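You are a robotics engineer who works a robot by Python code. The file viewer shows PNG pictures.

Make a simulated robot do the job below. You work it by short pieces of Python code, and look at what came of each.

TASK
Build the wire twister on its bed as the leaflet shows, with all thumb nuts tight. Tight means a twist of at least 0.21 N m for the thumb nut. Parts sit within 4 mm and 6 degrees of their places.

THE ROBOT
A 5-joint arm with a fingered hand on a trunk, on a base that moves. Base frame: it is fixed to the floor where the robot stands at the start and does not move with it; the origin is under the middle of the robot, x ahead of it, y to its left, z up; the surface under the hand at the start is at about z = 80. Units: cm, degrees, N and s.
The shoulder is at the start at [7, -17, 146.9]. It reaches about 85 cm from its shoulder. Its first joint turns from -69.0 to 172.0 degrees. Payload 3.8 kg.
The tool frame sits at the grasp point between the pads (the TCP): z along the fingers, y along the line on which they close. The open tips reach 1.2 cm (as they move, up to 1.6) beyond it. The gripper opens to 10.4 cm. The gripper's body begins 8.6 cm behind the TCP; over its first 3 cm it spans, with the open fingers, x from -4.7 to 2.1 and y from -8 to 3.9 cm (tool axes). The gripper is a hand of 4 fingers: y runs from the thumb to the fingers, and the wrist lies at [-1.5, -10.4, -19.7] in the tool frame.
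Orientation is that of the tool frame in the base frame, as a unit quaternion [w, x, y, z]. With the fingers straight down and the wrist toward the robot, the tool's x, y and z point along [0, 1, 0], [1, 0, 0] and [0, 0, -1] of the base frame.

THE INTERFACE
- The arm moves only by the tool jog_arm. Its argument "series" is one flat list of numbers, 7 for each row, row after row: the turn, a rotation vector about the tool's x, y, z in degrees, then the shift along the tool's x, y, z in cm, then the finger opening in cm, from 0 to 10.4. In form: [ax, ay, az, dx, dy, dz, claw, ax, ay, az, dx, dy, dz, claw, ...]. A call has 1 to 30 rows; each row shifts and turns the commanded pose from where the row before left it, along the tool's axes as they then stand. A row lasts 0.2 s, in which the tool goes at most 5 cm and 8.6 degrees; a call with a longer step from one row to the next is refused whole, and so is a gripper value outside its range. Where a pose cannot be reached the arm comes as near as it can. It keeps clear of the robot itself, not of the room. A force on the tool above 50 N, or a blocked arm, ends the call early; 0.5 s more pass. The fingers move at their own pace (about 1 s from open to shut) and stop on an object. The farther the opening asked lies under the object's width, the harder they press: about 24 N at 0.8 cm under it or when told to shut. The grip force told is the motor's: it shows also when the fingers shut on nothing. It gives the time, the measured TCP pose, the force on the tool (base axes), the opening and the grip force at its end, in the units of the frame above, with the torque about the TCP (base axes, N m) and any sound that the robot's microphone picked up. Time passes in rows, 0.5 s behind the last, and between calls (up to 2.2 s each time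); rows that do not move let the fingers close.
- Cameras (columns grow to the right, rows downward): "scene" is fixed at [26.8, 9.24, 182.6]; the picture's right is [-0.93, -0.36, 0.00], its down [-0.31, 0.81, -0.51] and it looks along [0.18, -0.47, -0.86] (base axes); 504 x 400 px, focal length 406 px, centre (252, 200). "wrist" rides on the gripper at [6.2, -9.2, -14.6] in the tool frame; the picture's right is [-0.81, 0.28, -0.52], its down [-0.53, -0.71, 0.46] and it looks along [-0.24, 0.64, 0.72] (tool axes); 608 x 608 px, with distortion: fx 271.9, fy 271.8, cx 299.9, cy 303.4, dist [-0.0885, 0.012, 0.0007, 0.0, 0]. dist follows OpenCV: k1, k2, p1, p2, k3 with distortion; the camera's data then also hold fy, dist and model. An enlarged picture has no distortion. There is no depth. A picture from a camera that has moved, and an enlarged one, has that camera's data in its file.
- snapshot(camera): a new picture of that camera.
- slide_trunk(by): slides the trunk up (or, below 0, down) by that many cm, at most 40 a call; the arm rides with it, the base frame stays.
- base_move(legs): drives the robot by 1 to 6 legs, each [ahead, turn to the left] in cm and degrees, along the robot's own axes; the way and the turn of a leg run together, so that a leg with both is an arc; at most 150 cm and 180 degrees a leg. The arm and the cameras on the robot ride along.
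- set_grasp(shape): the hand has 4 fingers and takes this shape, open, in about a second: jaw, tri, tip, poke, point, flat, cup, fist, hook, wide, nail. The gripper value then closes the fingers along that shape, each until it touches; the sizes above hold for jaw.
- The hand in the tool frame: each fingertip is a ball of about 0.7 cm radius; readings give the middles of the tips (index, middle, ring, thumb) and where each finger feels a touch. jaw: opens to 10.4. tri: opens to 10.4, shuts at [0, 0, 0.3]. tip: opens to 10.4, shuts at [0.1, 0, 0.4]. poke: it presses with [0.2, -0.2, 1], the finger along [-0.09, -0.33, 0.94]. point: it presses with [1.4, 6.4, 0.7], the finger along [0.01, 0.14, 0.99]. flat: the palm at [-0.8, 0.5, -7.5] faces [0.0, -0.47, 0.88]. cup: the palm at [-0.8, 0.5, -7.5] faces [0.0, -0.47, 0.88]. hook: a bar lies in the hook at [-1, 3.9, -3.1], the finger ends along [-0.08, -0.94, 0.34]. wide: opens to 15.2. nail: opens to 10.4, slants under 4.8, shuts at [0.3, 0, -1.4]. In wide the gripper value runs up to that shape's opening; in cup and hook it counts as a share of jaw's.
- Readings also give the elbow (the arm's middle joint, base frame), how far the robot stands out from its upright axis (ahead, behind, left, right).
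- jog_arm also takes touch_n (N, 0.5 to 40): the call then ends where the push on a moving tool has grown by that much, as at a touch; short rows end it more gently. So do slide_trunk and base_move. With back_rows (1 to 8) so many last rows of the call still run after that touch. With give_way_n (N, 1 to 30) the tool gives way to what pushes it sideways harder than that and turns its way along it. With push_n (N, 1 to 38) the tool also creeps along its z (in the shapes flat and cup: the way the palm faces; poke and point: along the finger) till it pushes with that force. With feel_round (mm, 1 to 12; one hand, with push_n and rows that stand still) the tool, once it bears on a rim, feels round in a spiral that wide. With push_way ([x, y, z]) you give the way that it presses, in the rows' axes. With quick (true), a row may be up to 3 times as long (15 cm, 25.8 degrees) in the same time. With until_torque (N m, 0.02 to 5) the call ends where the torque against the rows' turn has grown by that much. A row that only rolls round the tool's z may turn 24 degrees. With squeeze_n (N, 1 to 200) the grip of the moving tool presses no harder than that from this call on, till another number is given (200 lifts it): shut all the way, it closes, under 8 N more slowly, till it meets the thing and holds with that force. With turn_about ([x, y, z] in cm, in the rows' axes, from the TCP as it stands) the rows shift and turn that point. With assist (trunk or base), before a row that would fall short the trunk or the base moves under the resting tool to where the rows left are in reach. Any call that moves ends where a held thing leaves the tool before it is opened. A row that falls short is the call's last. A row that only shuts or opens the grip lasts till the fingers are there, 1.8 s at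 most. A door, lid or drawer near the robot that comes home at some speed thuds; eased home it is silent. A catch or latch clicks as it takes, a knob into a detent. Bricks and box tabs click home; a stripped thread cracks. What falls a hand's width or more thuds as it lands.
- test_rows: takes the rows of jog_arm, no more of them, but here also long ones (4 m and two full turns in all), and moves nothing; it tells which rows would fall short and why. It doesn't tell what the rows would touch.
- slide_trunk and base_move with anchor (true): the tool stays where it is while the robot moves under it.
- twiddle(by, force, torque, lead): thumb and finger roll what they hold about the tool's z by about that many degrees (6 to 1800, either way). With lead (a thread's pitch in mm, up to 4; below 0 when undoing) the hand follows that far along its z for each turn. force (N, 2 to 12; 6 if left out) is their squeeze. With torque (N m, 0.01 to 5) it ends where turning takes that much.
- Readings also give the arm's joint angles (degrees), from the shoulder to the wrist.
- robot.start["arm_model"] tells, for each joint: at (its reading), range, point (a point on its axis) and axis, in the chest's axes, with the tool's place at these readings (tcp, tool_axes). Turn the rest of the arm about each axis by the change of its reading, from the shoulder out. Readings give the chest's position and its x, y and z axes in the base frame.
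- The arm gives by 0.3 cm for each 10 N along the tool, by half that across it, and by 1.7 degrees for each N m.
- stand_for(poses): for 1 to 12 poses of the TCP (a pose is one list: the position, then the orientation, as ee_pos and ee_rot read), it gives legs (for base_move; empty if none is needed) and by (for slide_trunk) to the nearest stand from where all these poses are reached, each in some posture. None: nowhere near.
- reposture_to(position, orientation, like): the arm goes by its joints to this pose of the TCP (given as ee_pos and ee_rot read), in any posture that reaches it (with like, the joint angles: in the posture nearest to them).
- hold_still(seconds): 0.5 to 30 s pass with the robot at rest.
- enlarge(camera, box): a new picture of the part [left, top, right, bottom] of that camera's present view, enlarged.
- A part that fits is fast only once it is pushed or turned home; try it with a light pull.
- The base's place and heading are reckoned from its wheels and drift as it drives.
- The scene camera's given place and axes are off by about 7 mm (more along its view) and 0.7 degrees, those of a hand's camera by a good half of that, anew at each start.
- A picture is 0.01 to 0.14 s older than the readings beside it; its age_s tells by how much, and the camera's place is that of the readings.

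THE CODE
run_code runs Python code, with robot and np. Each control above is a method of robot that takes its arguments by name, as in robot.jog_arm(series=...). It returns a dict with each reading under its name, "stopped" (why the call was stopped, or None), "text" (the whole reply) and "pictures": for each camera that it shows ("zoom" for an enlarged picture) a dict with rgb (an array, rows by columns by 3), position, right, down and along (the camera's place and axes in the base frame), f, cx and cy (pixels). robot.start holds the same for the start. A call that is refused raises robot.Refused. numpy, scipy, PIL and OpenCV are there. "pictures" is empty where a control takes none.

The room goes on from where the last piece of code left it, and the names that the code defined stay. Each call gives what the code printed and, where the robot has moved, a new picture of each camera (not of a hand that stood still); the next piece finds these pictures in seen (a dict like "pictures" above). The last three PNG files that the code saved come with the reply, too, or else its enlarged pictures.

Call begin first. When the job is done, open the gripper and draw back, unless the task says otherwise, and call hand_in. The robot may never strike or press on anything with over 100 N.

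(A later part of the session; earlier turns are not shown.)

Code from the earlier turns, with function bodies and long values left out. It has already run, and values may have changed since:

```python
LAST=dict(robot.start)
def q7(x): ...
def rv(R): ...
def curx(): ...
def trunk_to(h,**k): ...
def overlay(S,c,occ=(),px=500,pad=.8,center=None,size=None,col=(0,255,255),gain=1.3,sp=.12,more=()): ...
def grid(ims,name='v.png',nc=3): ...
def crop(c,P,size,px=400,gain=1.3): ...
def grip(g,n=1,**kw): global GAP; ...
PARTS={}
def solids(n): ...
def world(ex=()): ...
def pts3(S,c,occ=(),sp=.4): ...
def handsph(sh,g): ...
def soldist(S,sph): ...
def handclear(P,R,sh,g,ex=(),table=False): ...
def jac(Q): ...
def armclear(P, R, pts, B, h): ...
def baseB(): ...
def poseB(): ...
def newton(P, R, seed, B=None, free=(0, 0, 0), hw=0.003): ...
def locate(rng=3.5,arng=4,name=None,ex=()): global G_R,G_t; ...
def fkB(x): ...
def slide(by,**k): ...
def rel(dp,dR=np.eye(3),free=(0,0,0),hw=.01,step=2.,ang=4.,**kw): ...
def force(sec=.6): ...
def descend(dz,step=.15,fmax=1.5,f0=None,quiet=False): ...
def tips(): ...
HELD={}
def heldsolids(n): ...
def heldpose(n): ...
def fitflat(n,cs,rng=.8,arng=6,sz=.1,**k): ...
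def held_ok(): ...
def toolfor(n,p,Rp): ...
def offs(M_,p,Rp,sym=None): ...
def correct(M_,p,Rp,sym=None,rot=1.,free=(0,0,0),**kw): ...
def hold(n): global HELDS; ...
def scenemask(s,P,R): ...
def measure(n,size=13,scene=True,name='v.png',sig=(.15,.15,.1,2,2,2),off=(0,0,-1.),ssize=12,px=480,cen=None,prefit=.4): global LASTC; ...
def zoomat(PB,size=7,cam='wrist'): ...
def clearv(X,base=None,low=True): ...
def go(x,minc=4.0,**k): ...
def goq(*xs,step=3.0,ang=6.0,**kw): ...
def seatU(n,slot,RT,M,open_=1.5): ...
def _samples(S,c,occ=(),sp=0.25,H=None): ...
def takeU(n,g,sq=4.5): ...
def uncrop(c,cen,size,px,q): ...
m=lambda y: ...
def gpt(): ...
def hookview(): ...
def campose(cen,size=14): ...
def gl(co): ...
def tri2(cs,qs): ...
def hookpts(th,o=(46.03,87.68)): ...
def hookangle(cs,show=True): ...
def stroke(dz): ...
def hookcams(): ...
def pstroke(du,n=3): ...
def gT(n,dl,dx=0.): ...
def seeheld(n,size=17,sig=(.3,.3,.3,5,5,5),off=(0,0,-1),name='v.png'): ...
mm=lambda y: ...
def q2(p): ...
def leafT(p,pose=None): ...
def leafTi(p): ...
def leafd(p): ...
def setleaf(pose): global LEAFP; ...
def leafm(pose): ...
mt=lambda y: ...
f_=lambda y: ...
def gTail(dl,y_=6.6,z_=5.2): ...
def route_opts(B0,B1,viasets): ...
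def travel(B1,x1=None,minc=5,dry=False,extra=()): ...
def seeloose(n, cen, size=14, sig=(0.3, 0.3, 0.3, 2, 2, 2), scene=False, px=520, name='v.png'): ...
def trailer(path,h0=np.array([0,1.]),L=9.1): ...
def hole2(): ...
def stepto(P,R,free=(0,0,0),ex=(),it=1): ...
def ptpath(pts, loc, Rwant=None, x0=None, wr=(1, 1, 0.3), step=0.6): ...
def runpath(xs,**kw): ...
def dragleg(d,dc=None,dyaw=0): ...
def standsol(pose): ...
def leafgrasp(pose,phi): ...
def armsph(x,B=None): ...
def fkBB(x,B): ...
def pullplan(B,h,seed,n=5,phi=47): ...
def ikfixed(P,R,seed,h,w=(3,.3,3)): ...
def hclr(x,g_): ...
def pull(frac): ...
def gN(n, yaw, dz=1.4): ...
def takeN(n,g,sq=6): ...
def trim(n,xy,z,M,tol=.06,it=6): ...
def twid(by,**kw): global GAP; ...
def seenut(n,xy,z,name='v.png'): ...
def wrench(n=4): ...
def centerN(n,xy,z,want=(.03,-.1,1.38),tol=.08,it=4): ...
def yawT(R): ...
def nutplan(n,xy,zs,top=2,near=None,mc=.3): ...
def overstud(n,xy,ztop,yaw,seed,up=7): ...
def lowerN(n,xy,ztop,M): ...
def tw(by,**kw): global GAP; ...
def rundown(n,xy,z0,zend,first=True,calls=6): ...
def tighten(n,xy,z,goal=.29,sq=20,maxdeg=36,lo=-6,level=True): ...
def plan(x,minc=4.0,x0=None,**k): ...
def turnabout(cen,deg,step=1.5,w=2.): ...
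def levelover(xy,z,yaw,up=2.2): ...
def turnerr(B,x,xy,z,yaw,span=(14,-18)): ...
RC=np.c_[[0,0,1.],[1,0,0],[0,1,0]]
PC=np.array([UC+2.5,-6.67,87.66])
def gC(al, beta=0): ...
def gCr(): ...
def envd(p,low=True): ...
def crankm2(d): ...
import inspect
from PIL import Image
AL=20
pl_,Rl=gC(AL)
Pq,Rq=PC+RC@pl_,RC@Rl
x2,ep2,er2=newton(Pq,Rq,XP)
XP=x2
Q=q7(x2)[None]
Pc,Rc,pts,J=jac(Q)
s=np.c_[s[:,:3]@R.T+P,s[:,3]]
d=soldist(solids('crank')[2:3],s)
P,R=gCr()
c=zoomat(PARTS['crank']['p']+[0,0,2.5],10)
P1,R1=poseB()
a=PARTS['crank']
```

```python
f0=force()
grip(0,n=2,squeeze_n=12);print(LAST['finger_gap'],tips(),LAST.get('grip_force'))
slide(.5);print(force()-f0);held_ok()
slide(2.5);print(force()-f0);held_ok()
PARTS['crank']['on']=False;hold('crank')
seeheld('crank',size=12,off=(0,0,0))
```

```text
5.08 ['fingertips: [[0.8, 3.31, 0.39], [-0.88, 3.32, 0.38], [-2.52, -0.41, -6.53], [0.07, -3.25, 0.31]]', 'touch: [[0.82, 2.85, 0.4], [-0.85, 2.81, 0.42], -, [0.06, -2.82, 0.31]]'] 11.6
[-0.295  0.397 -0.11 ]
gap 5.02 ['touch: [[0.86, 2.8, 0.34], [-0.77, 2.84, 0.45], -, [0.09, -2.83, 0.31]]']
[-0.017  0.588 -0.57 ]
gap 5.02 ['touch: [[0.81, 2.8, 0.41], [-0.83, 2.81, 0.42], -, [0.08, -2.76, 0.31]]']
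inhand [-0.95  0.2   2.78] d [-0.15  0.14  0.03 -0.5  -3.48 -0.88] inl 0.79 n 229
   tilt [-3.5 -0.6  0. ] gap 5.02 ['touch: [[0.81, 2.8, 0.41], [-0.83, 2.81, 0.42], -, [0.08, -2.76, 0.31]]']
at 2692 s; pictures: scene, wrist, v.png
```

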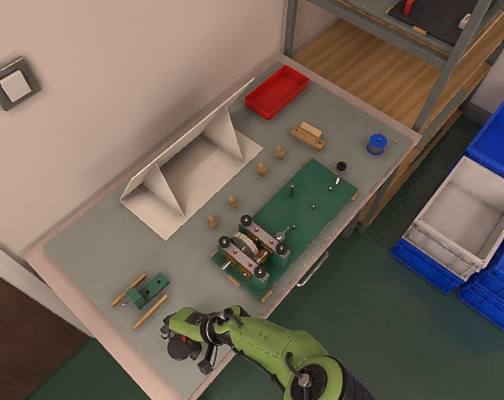

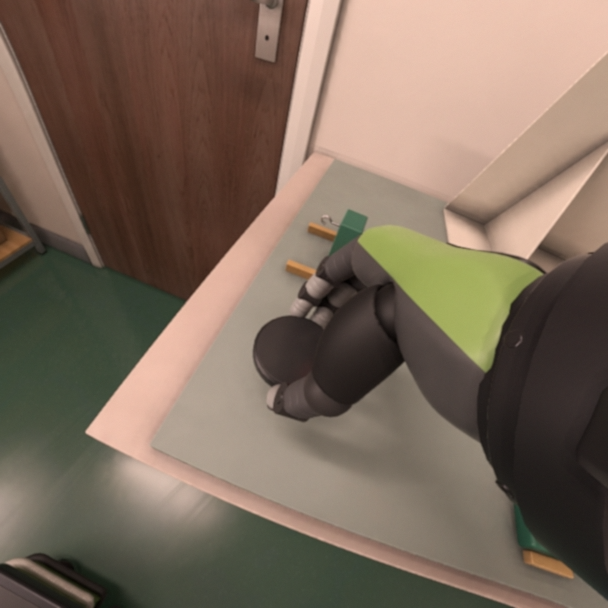

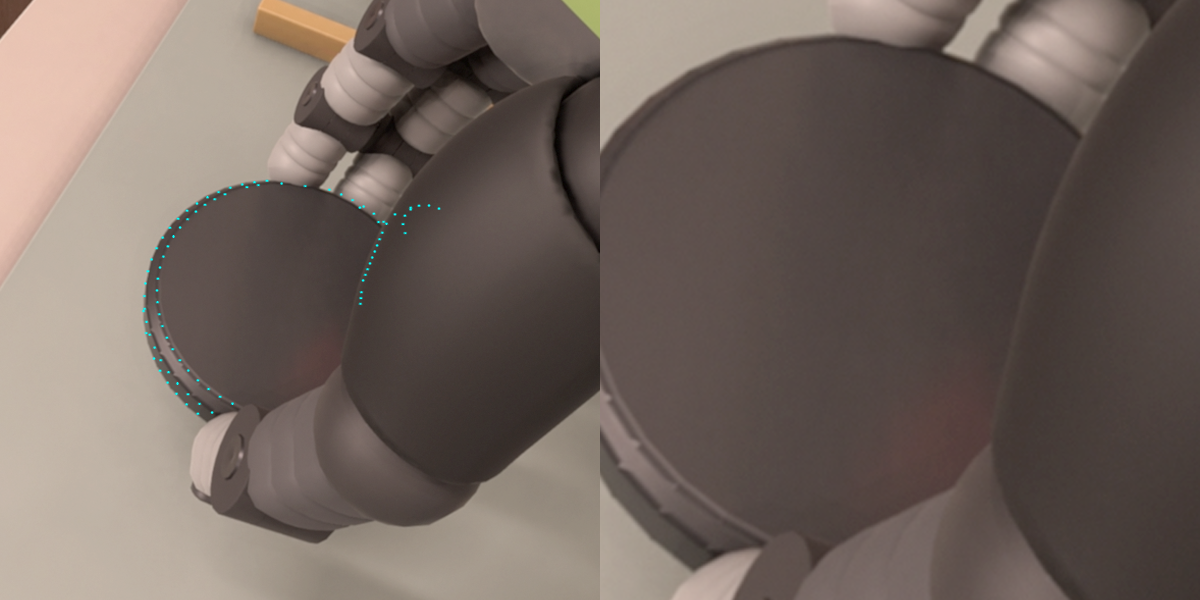

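```python
import cv2
P1,R1=poseB();ca=zoomat(P1,10);h0=HELD['crank']
force(4.)
cb=zoomat(P1,10);held_ok()
def dif(a,b,px=600):
    A=np.asarray(crop(a,P1,9,px).convert('L')) if hasattr(crop(a,P1,9,px),'convert') else cv2.cvtColor(crop(a,P1,9,px),cv2.COLOR_RGB2GRAY)
    B_=np.asarray(crop(b,P1,9,px).convert('L')) if hasattr(crop(b,P1,9,px),'convert') else cv2.cvtColor(crop(b,P1,9,px),cv2.COLOR_RGB2GRAY)
    return np.dstack([A,B_,B_])
Image.fromarray(dif(ca,cb)).save('v.png')
Pq,Rq=toolfor('crank',PC+[0,5,0],RC);x2,ep2,er2=newton(Pq,Rq,XP);print(x2,ep2,er2)
y=x2.copy();y[5]=140
print(clearv(y),plan(y))
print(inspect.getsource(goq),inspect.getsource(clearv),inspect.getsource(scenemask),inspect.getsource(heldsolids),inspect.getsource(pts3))
```

```text
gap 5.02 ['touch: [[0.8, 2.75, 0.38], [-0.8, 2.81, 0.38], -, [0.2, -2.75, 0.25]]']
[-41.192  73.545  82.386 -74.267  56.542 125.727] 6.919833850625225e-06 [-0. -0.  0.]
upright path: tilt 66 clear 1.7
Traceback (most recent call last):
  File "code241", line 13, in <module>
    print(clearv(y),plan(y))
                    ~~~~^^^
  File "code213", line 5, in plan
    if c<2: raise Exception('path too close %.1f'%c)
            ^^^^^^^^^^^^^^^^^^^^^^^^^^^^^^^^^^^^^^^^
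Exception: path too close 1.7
at 2696 s; pictures: scene, wrist, v.png
```

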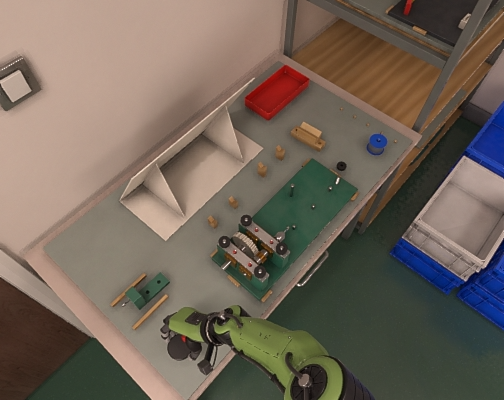

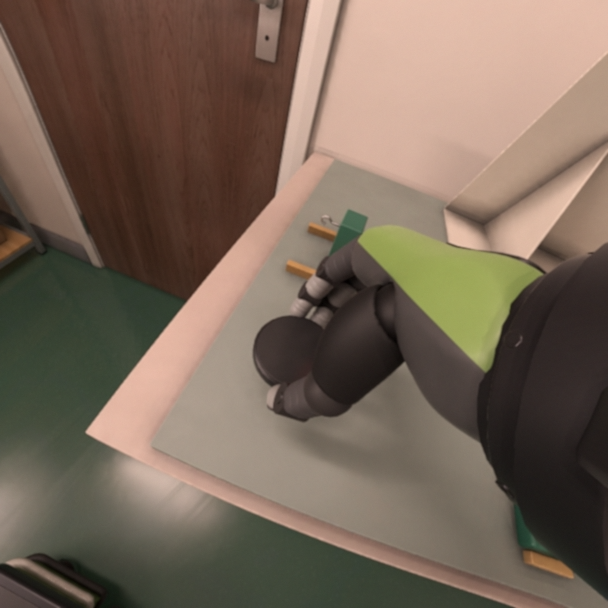

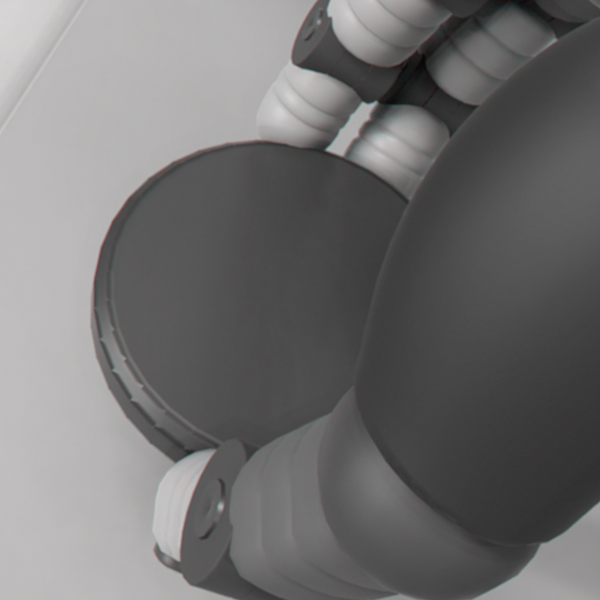

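```python
trunk_to(147.);held_ok()
Pq,Rq=toolfor('crank',PC+[0,6,0],RC);x2,ep2,er2=newton(Pq,Rq,XP);print(x2,ep2,er2)
y=x2.copy();y[5]=147
x0=curx()
for t in np.linspace(0,1,6):
    z=x0+(y-x0)*t;p,r=fkB(z);print(z.round(0),p.round(1),r[:,2].round(2),clearv(z))
print(plan(y))
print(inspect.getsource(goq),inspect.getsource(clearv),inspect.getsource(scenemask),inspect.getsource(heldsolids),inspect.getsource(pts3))
```

```text
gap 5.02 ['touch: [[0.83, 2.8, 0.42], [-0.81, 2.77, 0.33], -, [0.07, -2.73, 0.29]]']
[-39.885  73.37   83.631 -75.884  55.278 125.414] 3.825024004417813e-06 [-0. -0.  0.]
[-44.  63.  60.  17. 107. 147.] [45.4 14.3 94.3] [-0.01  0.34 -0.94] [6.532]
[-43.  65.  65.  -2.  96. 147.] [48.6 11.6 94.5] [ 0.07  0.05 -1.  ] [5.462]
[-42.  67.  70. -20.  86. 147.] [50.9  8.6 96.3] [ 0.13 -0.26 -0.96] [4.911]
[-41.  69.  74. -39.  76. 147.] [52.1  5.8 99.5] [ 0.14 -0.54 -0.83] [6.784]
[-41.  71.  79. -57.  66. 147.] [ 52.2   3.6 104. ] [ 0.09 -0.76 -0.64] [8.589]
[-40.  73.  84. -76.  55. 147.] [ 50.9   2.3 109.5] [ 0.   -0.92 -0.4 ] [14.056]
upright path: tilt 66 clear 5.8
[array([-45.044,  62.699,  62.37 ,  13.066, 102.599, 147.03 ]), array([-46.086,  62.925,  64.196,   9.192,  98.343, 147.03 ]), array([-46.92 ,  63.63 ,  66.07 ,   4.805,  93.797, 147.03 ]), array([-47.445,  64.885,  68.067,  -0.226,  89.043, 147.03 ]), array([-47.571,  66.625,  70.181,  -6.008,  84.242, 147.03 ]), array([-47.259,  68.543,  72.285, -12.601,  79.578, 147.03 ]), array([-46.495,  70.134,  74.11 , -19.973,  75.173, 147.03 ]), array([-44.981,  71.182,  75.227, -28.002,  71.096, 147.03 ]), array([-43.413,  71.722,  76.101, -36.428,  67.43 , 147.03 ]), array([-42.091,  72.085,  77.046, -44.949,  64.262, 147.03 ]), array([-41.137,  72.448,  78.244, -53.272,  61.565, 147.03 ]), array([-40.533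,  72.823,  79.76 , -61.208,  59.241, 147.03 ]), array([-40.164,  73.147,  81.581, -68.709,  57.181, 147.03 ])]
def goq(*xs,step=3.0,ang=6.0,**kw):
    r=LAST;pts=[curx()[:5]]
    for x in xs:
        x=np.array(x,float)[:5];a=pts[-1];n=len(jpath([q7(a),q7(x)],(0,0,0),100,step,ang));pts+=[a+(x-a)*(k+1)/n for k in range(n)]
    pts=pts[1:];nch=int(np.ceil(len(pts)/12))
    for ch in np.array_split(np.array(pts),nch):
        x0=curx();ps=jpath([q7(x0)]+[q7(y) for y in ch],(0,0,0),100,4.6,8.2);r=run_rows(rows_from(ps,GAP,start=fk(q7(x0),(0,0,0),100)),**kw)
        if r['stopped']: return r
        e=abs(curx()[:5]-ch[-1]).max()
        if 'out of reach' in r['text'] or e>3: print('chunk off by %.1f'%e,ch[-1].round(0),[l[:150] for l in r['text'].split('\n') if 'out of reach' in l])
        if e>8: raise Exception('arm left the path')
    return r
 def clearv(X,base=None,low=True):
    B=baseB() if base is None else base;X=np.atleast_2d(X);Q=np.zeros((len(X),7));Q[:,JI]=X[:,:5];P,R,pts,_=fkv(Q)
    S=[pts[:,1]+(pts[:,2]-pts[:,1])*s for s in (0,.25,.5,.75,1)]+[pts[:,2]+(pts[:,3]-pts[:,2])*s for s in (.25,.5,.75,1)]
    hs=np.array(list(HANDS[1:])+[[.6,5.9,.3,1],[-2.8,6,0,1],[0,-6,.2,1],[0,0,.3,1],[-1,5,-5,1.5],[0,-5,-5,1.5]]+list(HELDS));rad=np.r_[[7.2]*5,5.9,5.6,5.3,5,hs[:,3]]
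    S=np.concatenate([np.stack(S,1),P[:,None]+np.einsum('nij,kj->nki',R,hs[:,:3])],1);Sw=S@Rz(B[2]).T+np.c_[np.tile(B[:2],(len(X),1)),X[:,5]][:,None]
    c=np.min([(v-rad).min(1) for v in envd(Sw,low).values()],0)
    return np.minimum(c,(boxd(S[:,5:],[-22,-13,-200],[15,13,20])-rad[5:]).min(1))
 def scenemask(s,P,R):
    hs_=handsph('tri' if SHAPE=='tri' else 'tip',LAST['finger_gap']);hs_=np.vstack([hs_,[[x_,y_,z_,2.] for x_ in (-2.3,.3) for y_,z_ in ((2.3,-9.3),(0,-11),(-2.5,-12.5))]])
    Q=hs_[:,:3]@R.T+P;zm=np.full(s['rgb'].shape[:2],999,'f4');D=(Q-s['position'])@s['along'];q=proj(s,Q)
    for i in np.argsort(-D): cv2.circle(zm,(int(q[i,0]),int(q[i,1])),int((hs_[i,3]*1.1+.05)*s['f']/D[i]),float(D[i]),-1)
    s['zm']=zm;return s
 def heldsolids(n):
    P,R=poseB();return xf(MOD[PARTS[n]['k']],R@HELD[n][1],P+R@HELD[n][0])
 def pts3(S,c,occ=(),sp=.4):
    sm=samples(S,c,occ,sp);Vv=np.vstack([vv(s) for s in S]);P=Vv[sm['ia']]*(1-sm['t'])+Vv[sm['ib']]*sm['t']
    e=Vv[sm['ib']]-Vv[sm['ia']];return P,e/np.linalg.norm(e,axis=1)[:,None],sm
at 2697 s; pictures: scene, wrist
```

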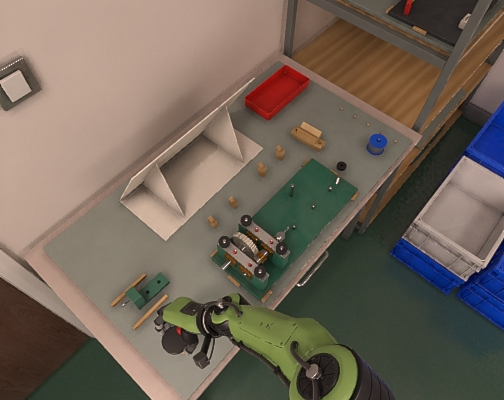

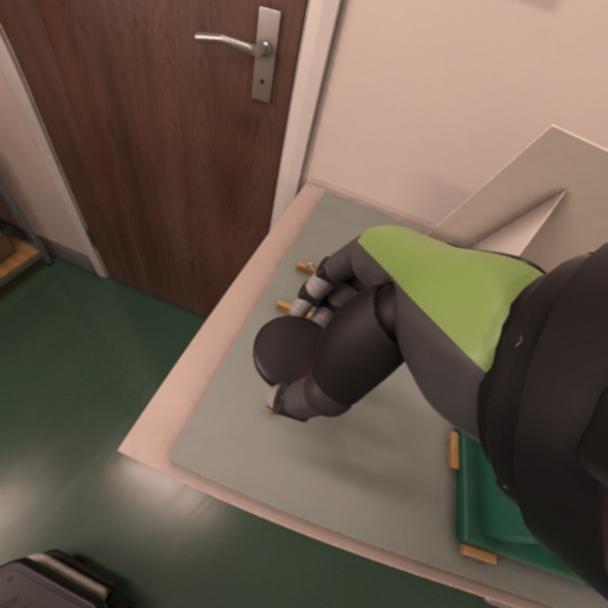

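```python
r=go(y);held_ok()
for h in [140,135,130,127]:
    z=np.r_[curx()[:5],h];p,r_=fkB(z);Q=q7(z)[None];Pc,Rc,pts,J=jac(Q);print(h,p.round(1),clearv(z),armclear(Pc,Rc,pts,baseB()[None],z[5:6])[0],handclear(p,r_,'tri',5.2,['crank'],True))
trunk_to(134);held_ok()
c=locate(rng=3)
seeheld('crank',size=12,off=(0,0,0),name=None)
P1,R1=poseB();print(heldpose('crank'))
cz=zoomat(P1+[0,-4,-3],26);cs_=zoomat(P1+[0,-4,-3],26,'scene')
grid([overlay(world(),cz,px=600,sp=.4,more=[(heldsolids('crank'),[],(255,0,255))]),overlay(world(),cs_,px=600,sp=.4,more=[(heldsolids('crank'),[],(255,0,255))])])
```

```text
upright path: tilt 66 clear 5.8
gap 5.02 ['touch: [[0.76, 2.77, 0.34], [-0.7, 2.82, 0.45], -, [0.09, -2.81, 0.29]]']
140 [ 50.9   2.2 102.5] [7.08] 23.600744728448344 [('leaf', 18.28), ('bench', 18.66), ('doorhandle', 38.98)]
135 [50.9  2.2 97.5] [2.105] 19.70206018795572 [('bench', 13.66), ('leaf', 19.55), ('doorhandle', 38.98)]
130 [50.9  2.2 92.5] [-0.094] 15.331082149247877 [('bench', 8.66), ('leaf', 17.36), ('doorhandle', 38.98)]
127 [50.9  2.2 89.5] [-0.608] 12.331082149247877 [('bench', 5.66), ('leaf', 15.86), ('doorhandle', 38.98)]
gap 4.99 ['touch: [[0.84, 2.77, 0.49], [-0.79, 2.84, 0.51], -, [0.01, -2.84, 0.3]]']
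locate d [ 0.061 -0.149  0.03   0.027  0.007  0.19 ] score 0.66/0.47 inl 0.31 n 1339 base [-14.817  43.469  43.966]
inhand [-0.94  0.25  2.9 ] d [ 0.    0.04  0.12  0.79 -0.    0.47] inl 0.68 n 234
   tilt [-57.3   1.1   0. ] gap 4.99 ['touch: [[0.89, 2.79, 0.43], [-0.76, 2.77, 0.57], -, [0.02, -2.83, 0.35]]']
(array([51.134, -0.697, 96.164]), array([[-0.001,  1.   ,  0.019],
       [-0.001, -0.019,  1.   ],
       [ 1.   ,  0.001,  0.001]]))
at 2706 s; pictures: scene, wrist, v.png
```

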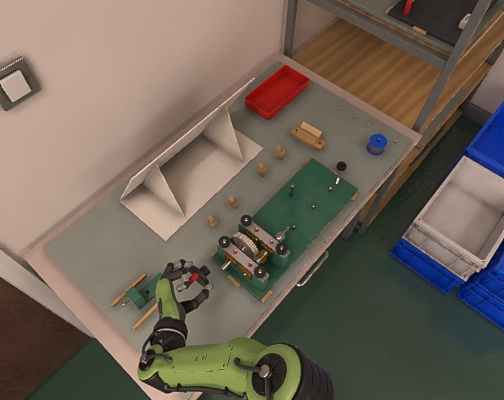

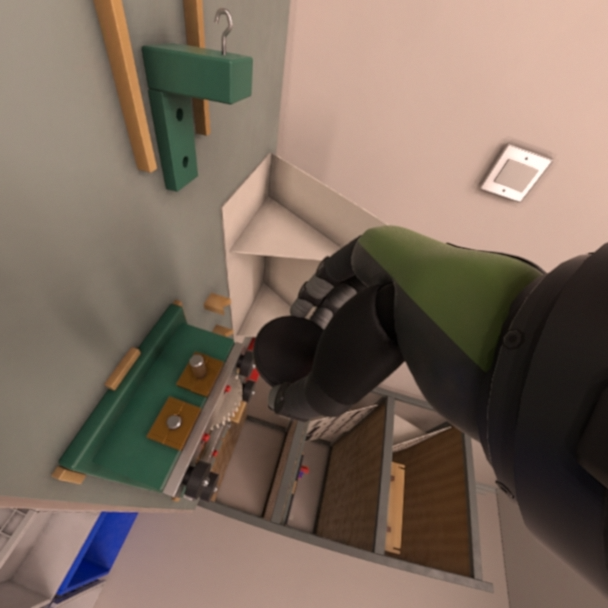

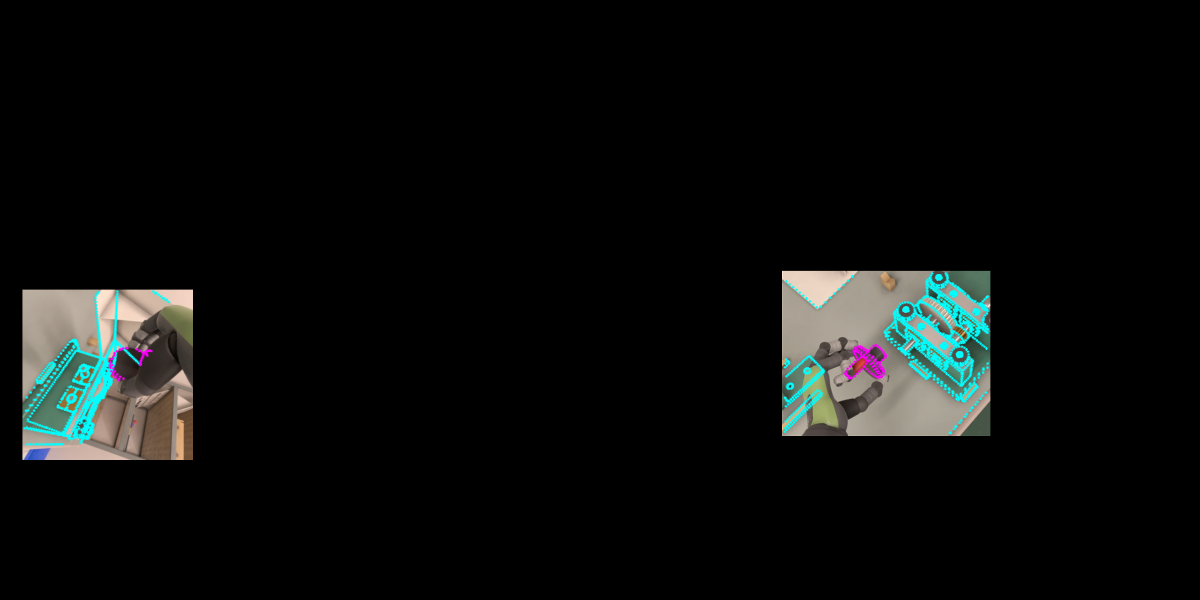

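```python
pp,Rp=heldpose('crank');slide(PC[2]-pp[2]);held_ok()
pp,Rp=heldpose('crank');rel([PC[0]-pp[0],-3.4-pp[1],0]);held_ok()
M_=measure('crank',size=15,cen=PC+[0,2,0],ssize=13,sig=(.2,.2,.2,3,3,3),px=650,prefit=.3);offs(M_,PC,RC);print(curx(),tips())
```

```text
gap 4.98 ['touch: [[0.78, 2.81, 0.4], [-0.79, 2.78, 0.48], -, [0.08, -2.78, 0.3]]']
gap 4.93 ['touch: [[0.74, 2.84, 0.49], [-0.86, 2.81, 0.51], -, [0.14, -2.78, 0.26]]']
cam [-0.16 -0.23  0.04 -0.01 -0.05 -0.04] inl 0.48 | inhand [-0.76  0.11  2.89] d [ 0.18 -0.14 -0.01 -0.5   4.56  3.06] inl 0.63 n 633
   part at [50.972 -3.179 87.425] need dp [ 0.111 -3.491  0.235] drot [-4.754  3.106  1.748]
[-42.7   73.7   79.6  -71.    58.   126.18] ['fingertips: [[0.8, 3.31, 0.39], [-0.87, 3.15, 0.5], [-2.52, -0.41, -6.53], [0.14, -3.32, 0.25]]', 'touch: [[0.74, 2.84, 0.49], [-0.86, 2.81, 0.51], -, [0.14, -2.78, 0.26]]']
at 2710 s; pictures: scene, wrist, v.png
```

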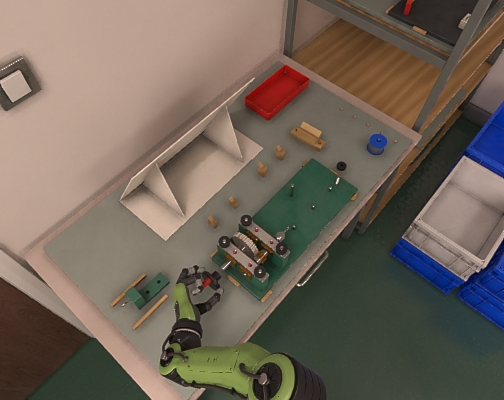

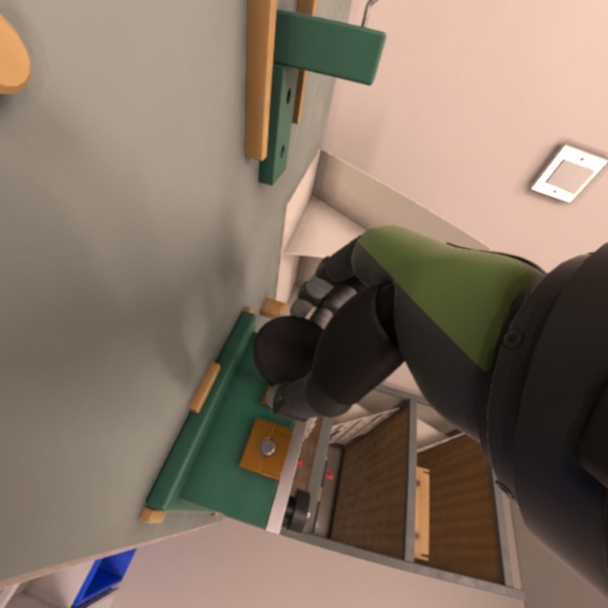

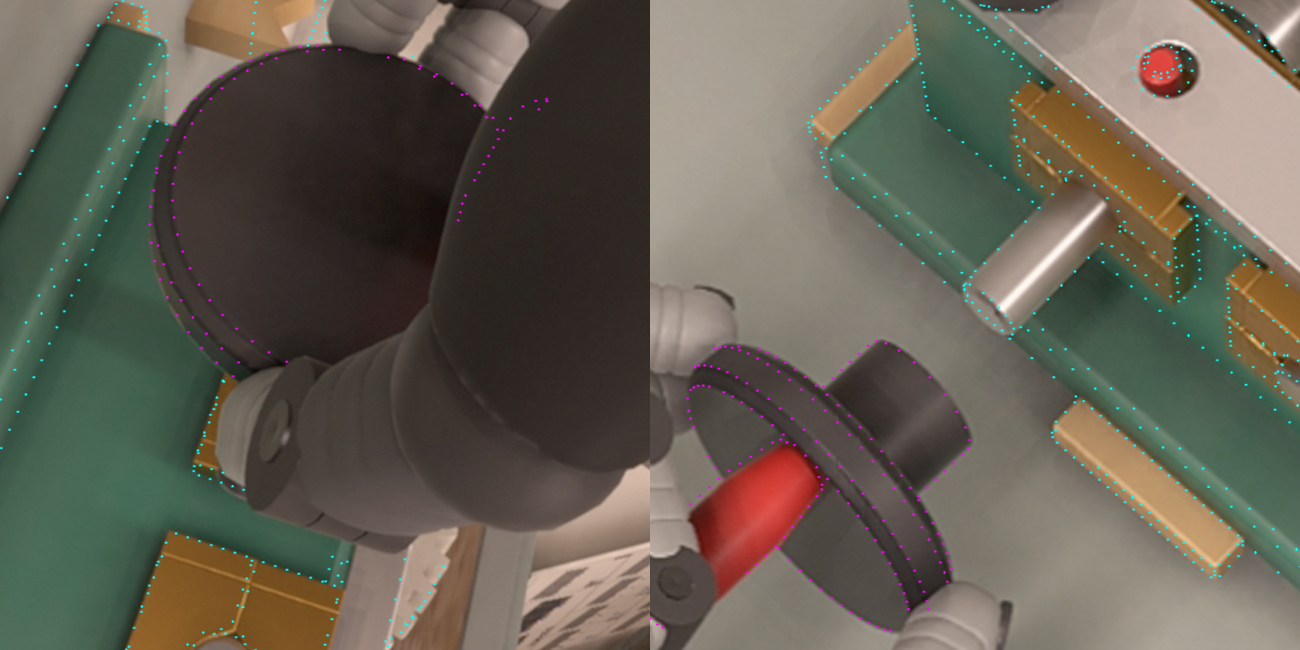

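```python
KC=dict(size=15,cen=PC+[0,2,0],ssize=12,sig=(.12,.12,.12,2,2,2),px=650,prefit=0)
T_=PC+[0,2.4,0]
for i in range(3):
    correct(M_,T_,RC);held_ok()
    M_=measure('crank',**KC);dp,d=offs(M_,T_,RC)
    if np.hypot(dp[0],dp[2])<.06 and np.abs(d).max()<1.: break
print(curx(),tips())
```

```text
part at [50.972 -3.179 87.425] need dp [ 0.111 -1.091  0.235] drot [-4.754  3.106  1.748]
gap 4.99 ['touch: [[0.83, 2.78, 0.45], [-0.75, 2.82, 0.4], -, [-0.08, -2.93, 0.29]]']
cam [-0.11 -0.23  0.07 -0.04 -0.07  0.02] inl 0.50 | inhand [-0.87  0.09  2.82] d [-0.11 -0.02 -0.07 -0.17 -1.49 -1.4 ] inl 0.63 n 630
   part at [51.122 -4.262 87.791] need dp [-0.039 -0.008 -0.131] drot [ 1.175 -1.679 -0.637]
   part at [51.122 -4.262 87.791] need dp [-0.039 -0.008 -0.131] drot [ 1.175 -1.679 -0.637]
gap 4.99 ['touch: [[0.81, 2.85, 0.44], [-0.77, 2.82, 0.45], -, [0.08, -2.87, 0.38]]']
cam [-0.13 -0.22 -0.    0.01 -0.02 -0.04] inl 0.49 | inhand [-0.85  0.01  2.7 ] d [ 0.02 -0.08 -0.13  0.65 -0.02 -0.66] inl 0.64 n 632
   part at [51.08  -4.256 87.629] need dp [ 0.003 -0.014  0.031] drot [ 0.256 -0.532  0.313]
[-45.   75.4  79.1 -71.2  57.  125. ] ['fingertips: [[0.89, 3.25, 0.36], [-0.95, 3.23, 0.35], [-2.52, -0.41, -6.53], [-0.15, -3.32, 0.27]]', 'touch: [[0.81, 2.85, 0.44], [-0.77, 2.82, 0.45], -, [0.08, -2.87, 0.38]]']
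at 2712 s; pictures: scene, wrist, v.png
```

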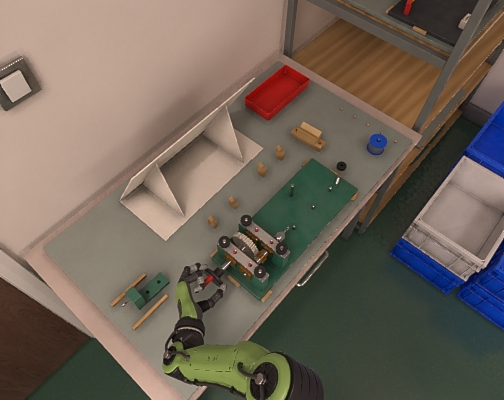

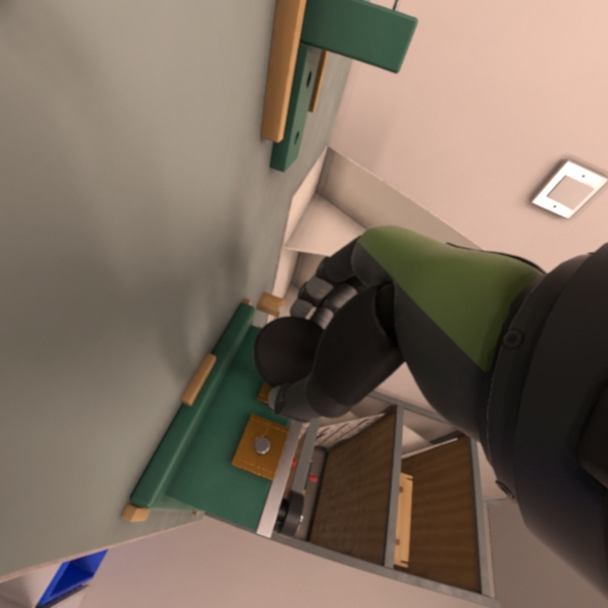

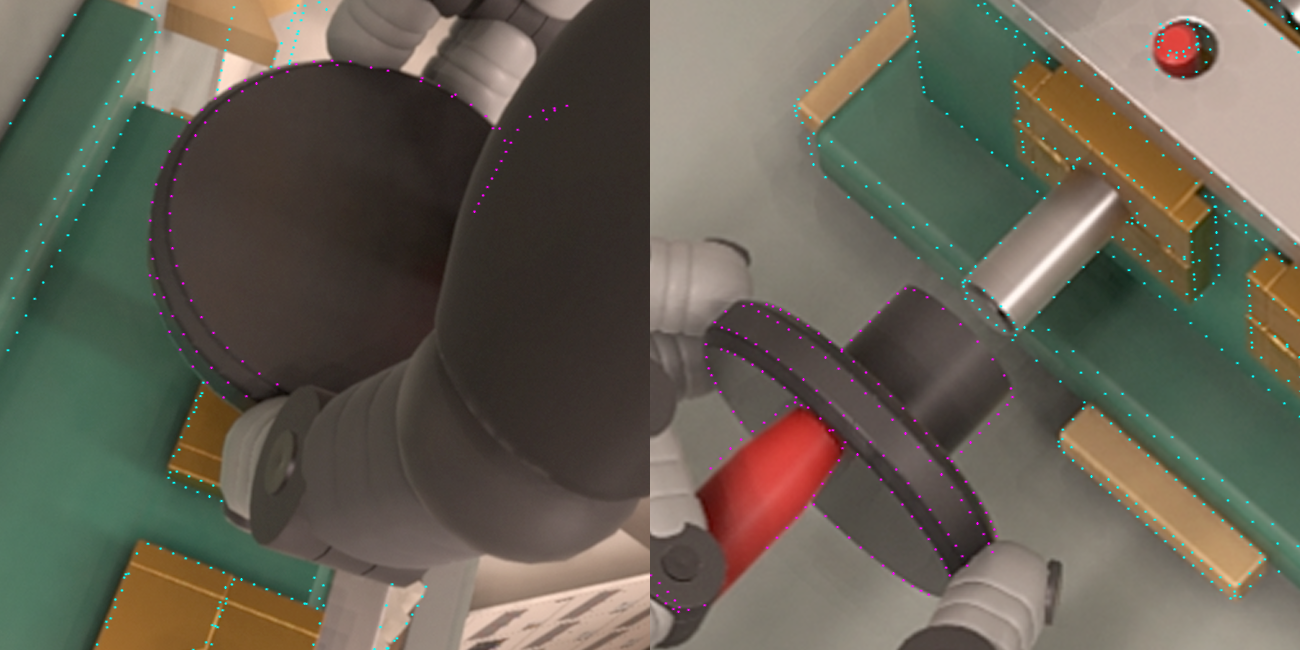

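```python
import io,contextlib
def quiet(f,*a,**k):
    with contextlib.redirect_stdout(io.StringIO()): return f(*a,**k)
def pushv(steps,loc,f0,fmax=4,way=np.array([0,-1.,0]),flat=5):
    x0=curx();pts=[way*s for s in np.cumsum(steps)];p0,r0=poseB()
    xs=quiet(ptpath,pts,loc,step=10,wr=(1,1,1))
    for x in xs:
        r=runpath([x]);f=force(.5)-f0;p,R=poseB()
        print('moved',(p+R@loc-p0-r0@loc).round(2),'F',f.round(1),'gap',LAST['finger_gap'],[l for l in (r['text']+'\n'+LAST['text']).split('\n') if l.startswith(('sound','heard'))])
        fa=-f@way
        if r['stopped'] or fa>fmax or np.linalg.norm(f+fa*way)>flat: break
    return f
F0C=force(1.)
f=pushv([.6,.2,.15,.15,.15,.15],HELD['crank'][0],F0C,fmax=3)
M_=measure('crank',**KC);dp,d=offs(M_,PC,RC);print(tips())
```

```text
moved [ 0.08 -0.42  0.07] F [ 0.5  0.  -0.1] gap 5.0 []
moved [ 0.21 -0.77  0.07] F [-0.2  0.  -0.1] gap 5.0 []
moved [ 0.08 -0.88  0.07] F [ 0.6 -0.  -0.2] gap 5.0 []
moved [ 0.06 -0.98  0.09] F [0.5 0.4 0.2] gap 5.0 []
moved [ 0.04 -1.12  0.18] F [0.5 0.  0. ] gap 5.0 []
moved [ 0.07 -1.14  0.23] F [-0.4  0.4 -0.5] gap 5.0 []
cam [-0.08 -0.21  0.08 -0.05 -0.07  0.01] inl 0.48 | inhand [-0.83  0.06  2.83] d [ 0.02  0.05  0.13 -0.3   0.07  1.27] inl 0.63 n 644
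   part at [51.131 -5.546 87.697] need dp [-0.048 -1.124 -0.037] drot [0.637 1.058 0.555]
['fingertips: [[0.89, 3.25, 0.36], [-0.95, 3.23, 0.35], [-2.52, -0.41, -6.53], [-0.02, -3.36, 0.28]]', 'touch: [[0.75, 2.78, 0.48], [-0.76, 2.78, 0.4], -, [0.1, -2.83, 0.25]]']
at 2719 s; pictures: scene, wrist, v.png
```

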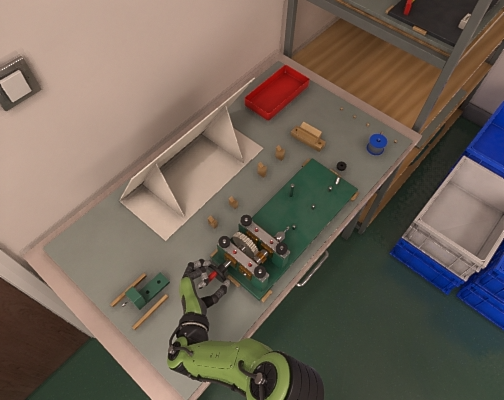

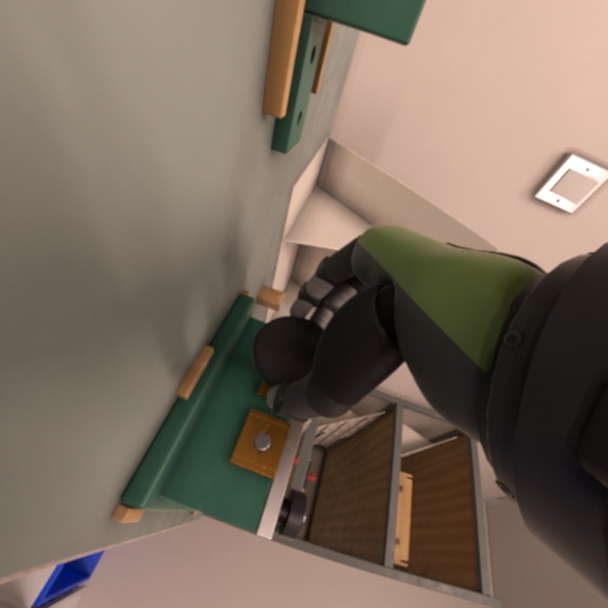

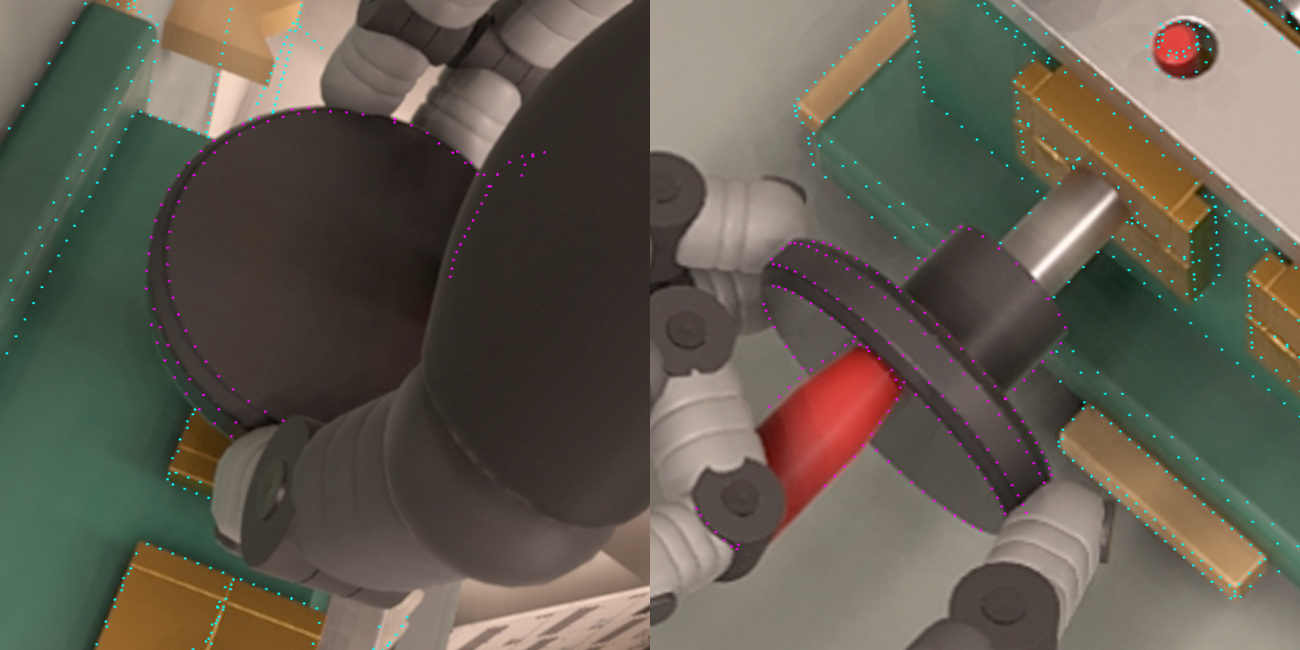

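```python
f=pushv([.25,.25,.2,.2,.15,.15,.15],HELD['crank'][0],F0C,fmax=4)
M_=measure('crank',**KC);dp,d=offs(M_,PC,RC);print(tips())
```

```text
moved [-0.08 -0.18 -0.21] F [-1.7  1.   0.2] gap 5.0 []
moved [-0.13 -0.64  0.09] F [-0.3 -0.1 -1.2] gap 5.0 []
moved [ 0.03 -0.71 -0.  ] F [-0.1  0.5 -0.4] gap 5.0 []
moved [ 0.04 -0.86  0.03] F [-2.2  1.2 -1.2] gap 5.0 []
moved [ 0.09 -1.09  0.05] F [-2.4  0.9 -1.5] gap 5.0 []
moved [ 0.1  -1.16 -0.04] F [-2.9  1.6 -1.6] gap 4.99 []
moved [ 0.08 -1.38  0.07] F [-0.8  2.  -1.7] gap 4.99 []
cam [-0.11 -0.15  0.09 -0.06 -0.08 -0.02] inl 0.43 | inhand [-0.72 -0.04  2.72] d [ 0.1  -0.1  -0.11 -0.34  1.4   0.5 ] inl 0.61 n 646
   part at [51.145 -6.852 87.701] need dp [-0.061  0.182 -0.041] drot [-0.347  1.517  0.422]
['fingertips: [[0.89, 3.25, 0.36], [-0.95, 3.23, 0.35], [-2.52, -0.41, -6.53], [-0.01, -3.31, 0.31]]', 'touch: [[0.76, 2.71, 0.39], [-0.84, 2.75, 0.35], -, [0.06, -2.98, 0.34]]']
at 2727 s; pictures: scene, wrist, v.png
```

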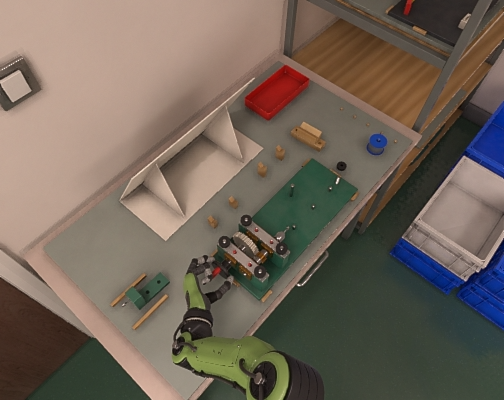

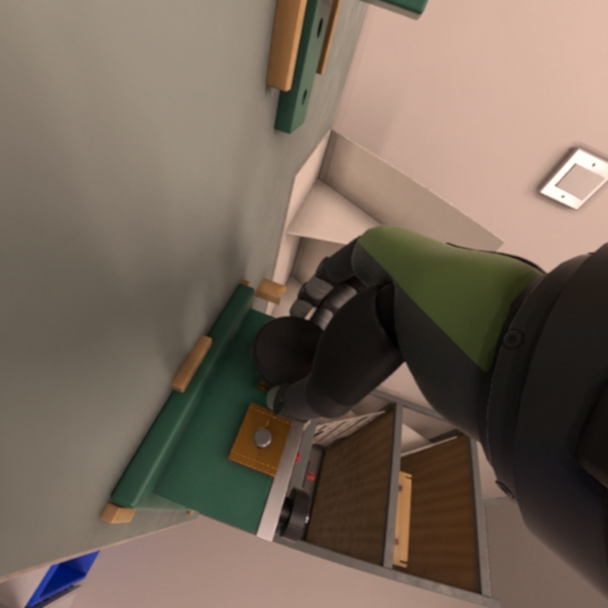

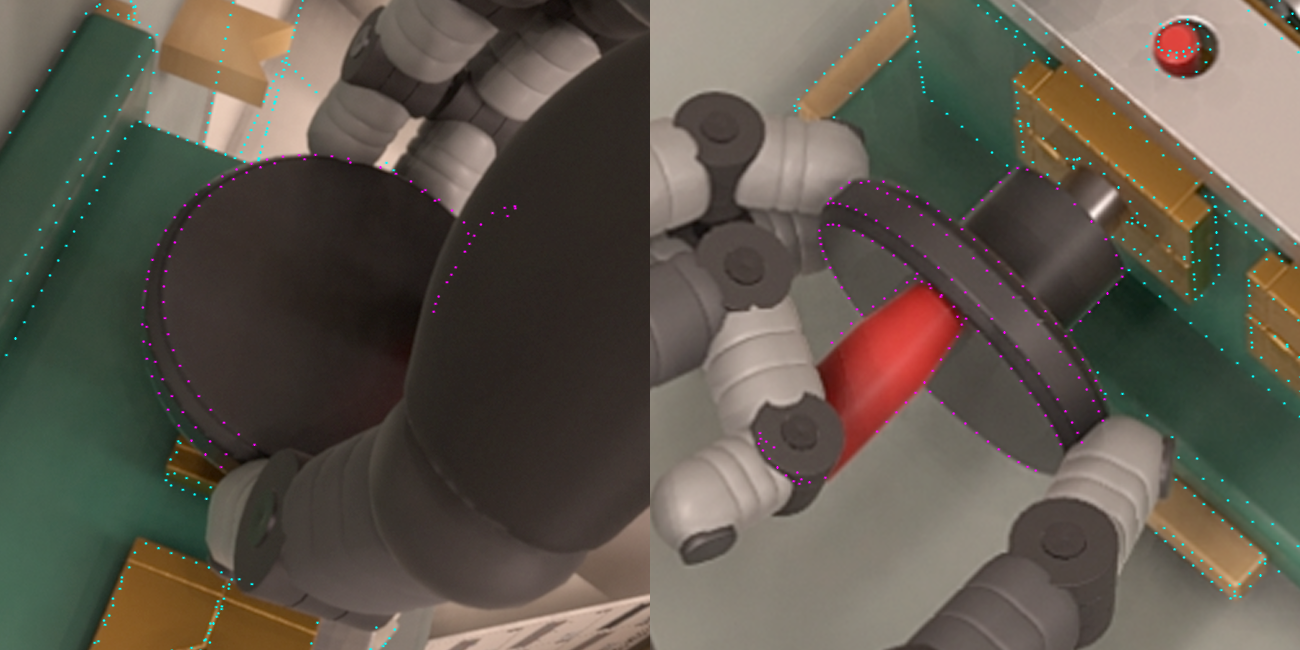

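```python
f=pushv([.12,.12,.1,.1,.1],HELD['crank'][0],F0C,fmax=7)
M_=measure('crank',**KC);dp,d=offs(M_,PC,RC);print(tips())
```

```text
moved [-0.01 -0.02  0.  ] F [-1.6  5.2 -2.4] gap 4.99 ['heard: snap']
moved [-0.01 -0.07  0.04] F [-1.4  8.5 -2.1] gap 5.0 []
cam [-0.12 -0.14  0.09 -0.03 -0.01 -0.02] inl 0.41 | inhand [-0.68 -0.07  2.62] d [ 0.04 -0.03 -0.09  0.17 -0.52  0.01] inl 0.62 n 652
   part at [51.116 -6.828 87.726] need dp [-0.032  0.158 -0.066] drot [0.136 1.625 0.413]
['fingertips: [[0.85, 3.16, 0.41], [-0.85, 3.09, 0.35], [-2.52, -0.41, -6.53], [-0.01, -3.31, 0.31]]', 'touch: [[0.79, 2.72, 0.35], [-0.82, 2.68, 0.33], -, [0.16, -2.91, 0.34]]']
at 2729 s; pictures: scene, wrist, v.png
```

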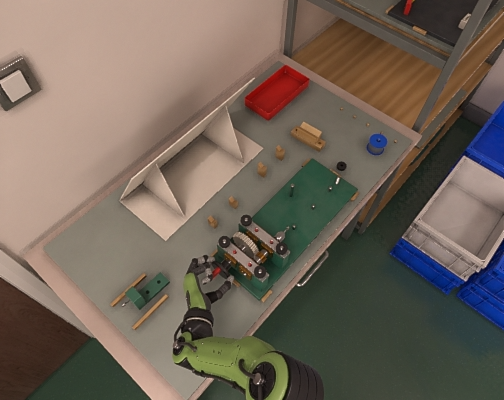

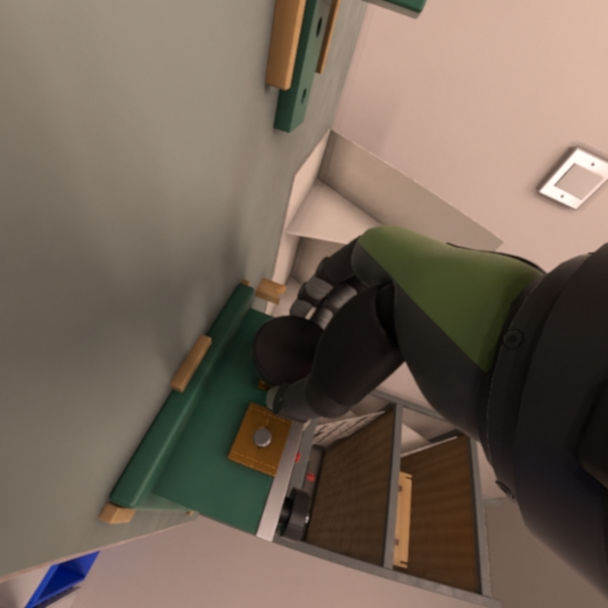

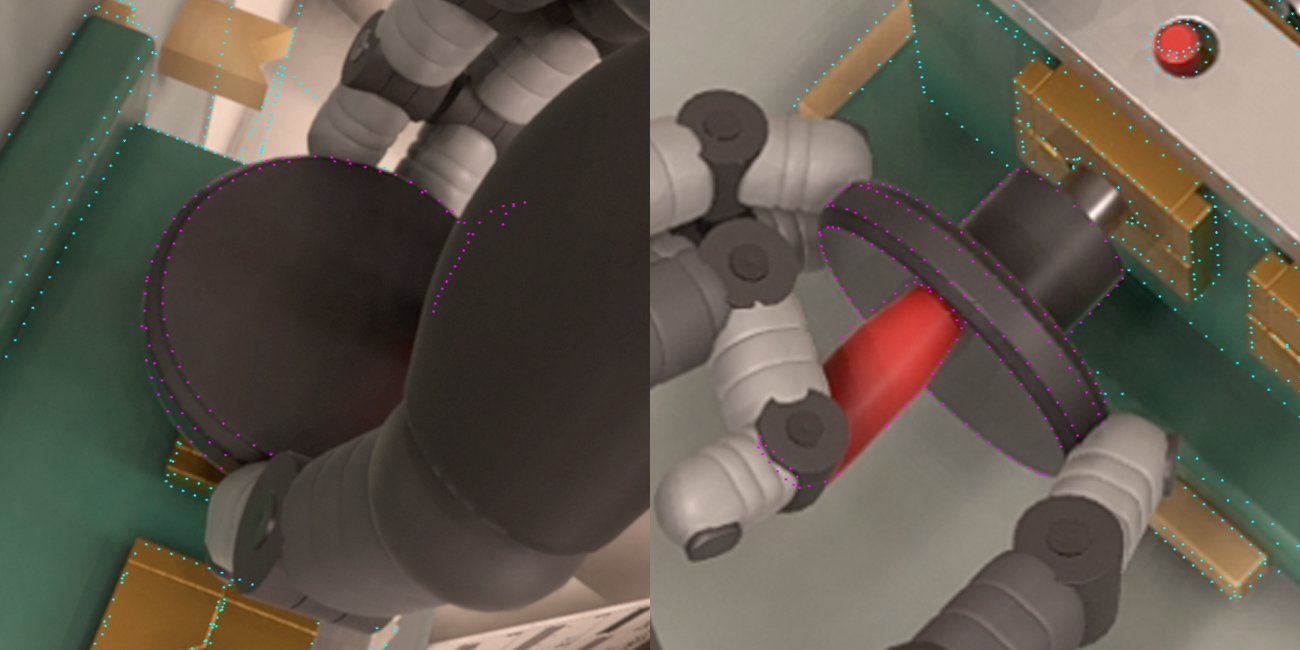

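```python
f=pushv([.2,.1,.1,.1,.1,.1],HELD['crank'][0],F0C,fmax=3.5,way=np.array([0,1.,0]))
M_=measure('crank',**KC);dp,d=offs(M_,PC,RC);print(tips())
```

```text
moved [-0.03 -0.01  0.02] F [-0.3  5.4 -1. ] gap 5.0 []
moved [-0.13  0.15  0.  ] F [-0.4  3.  -0.7] gap 4.98 []
moved [-0.23  0.14 -0.06] F [ 0.6  0.  -0.3] gap 4.98 []
moved [-0.13  0.38 -0.18] F [ 0.3 -0.2 -0.4] gap 4.96 []
moved [-0.1   0.41 -0.12] F [-0.  -1.1 -1.2] gap 4.96 []
moved [-0.06  0.48 -0.02] F [-1.9 -2.5 -0.7] gap 4.96 []
cam [-0.14 -0.11  0.13 -0.04 -0.05 -0.03] inl 0.43 | inhand [-0.74 -0.03  2.76] d [-0.05  0.04  0.14  0.34 -0.06 -0.03] inl 0.62 n 649
   part at [51.114 -6.527 87.675] need dp [-0.03  -0.143 -0.015] drot [0.282 1.342 0.398]
['fingertips: [[0.77, 3.19, 0.37], [-0.9, 3.13, 0.44], [-2.52, -0.41, -6.53], [-0.05, -3.46, 0.27]]', 'touch: [[0.78, 2.8, 0.49], [-0.81, 2.73, 0.42], -, [0.15, -2.9, 0.4]]']
at 2735 s; pictures: scene, wrist, v.png
```

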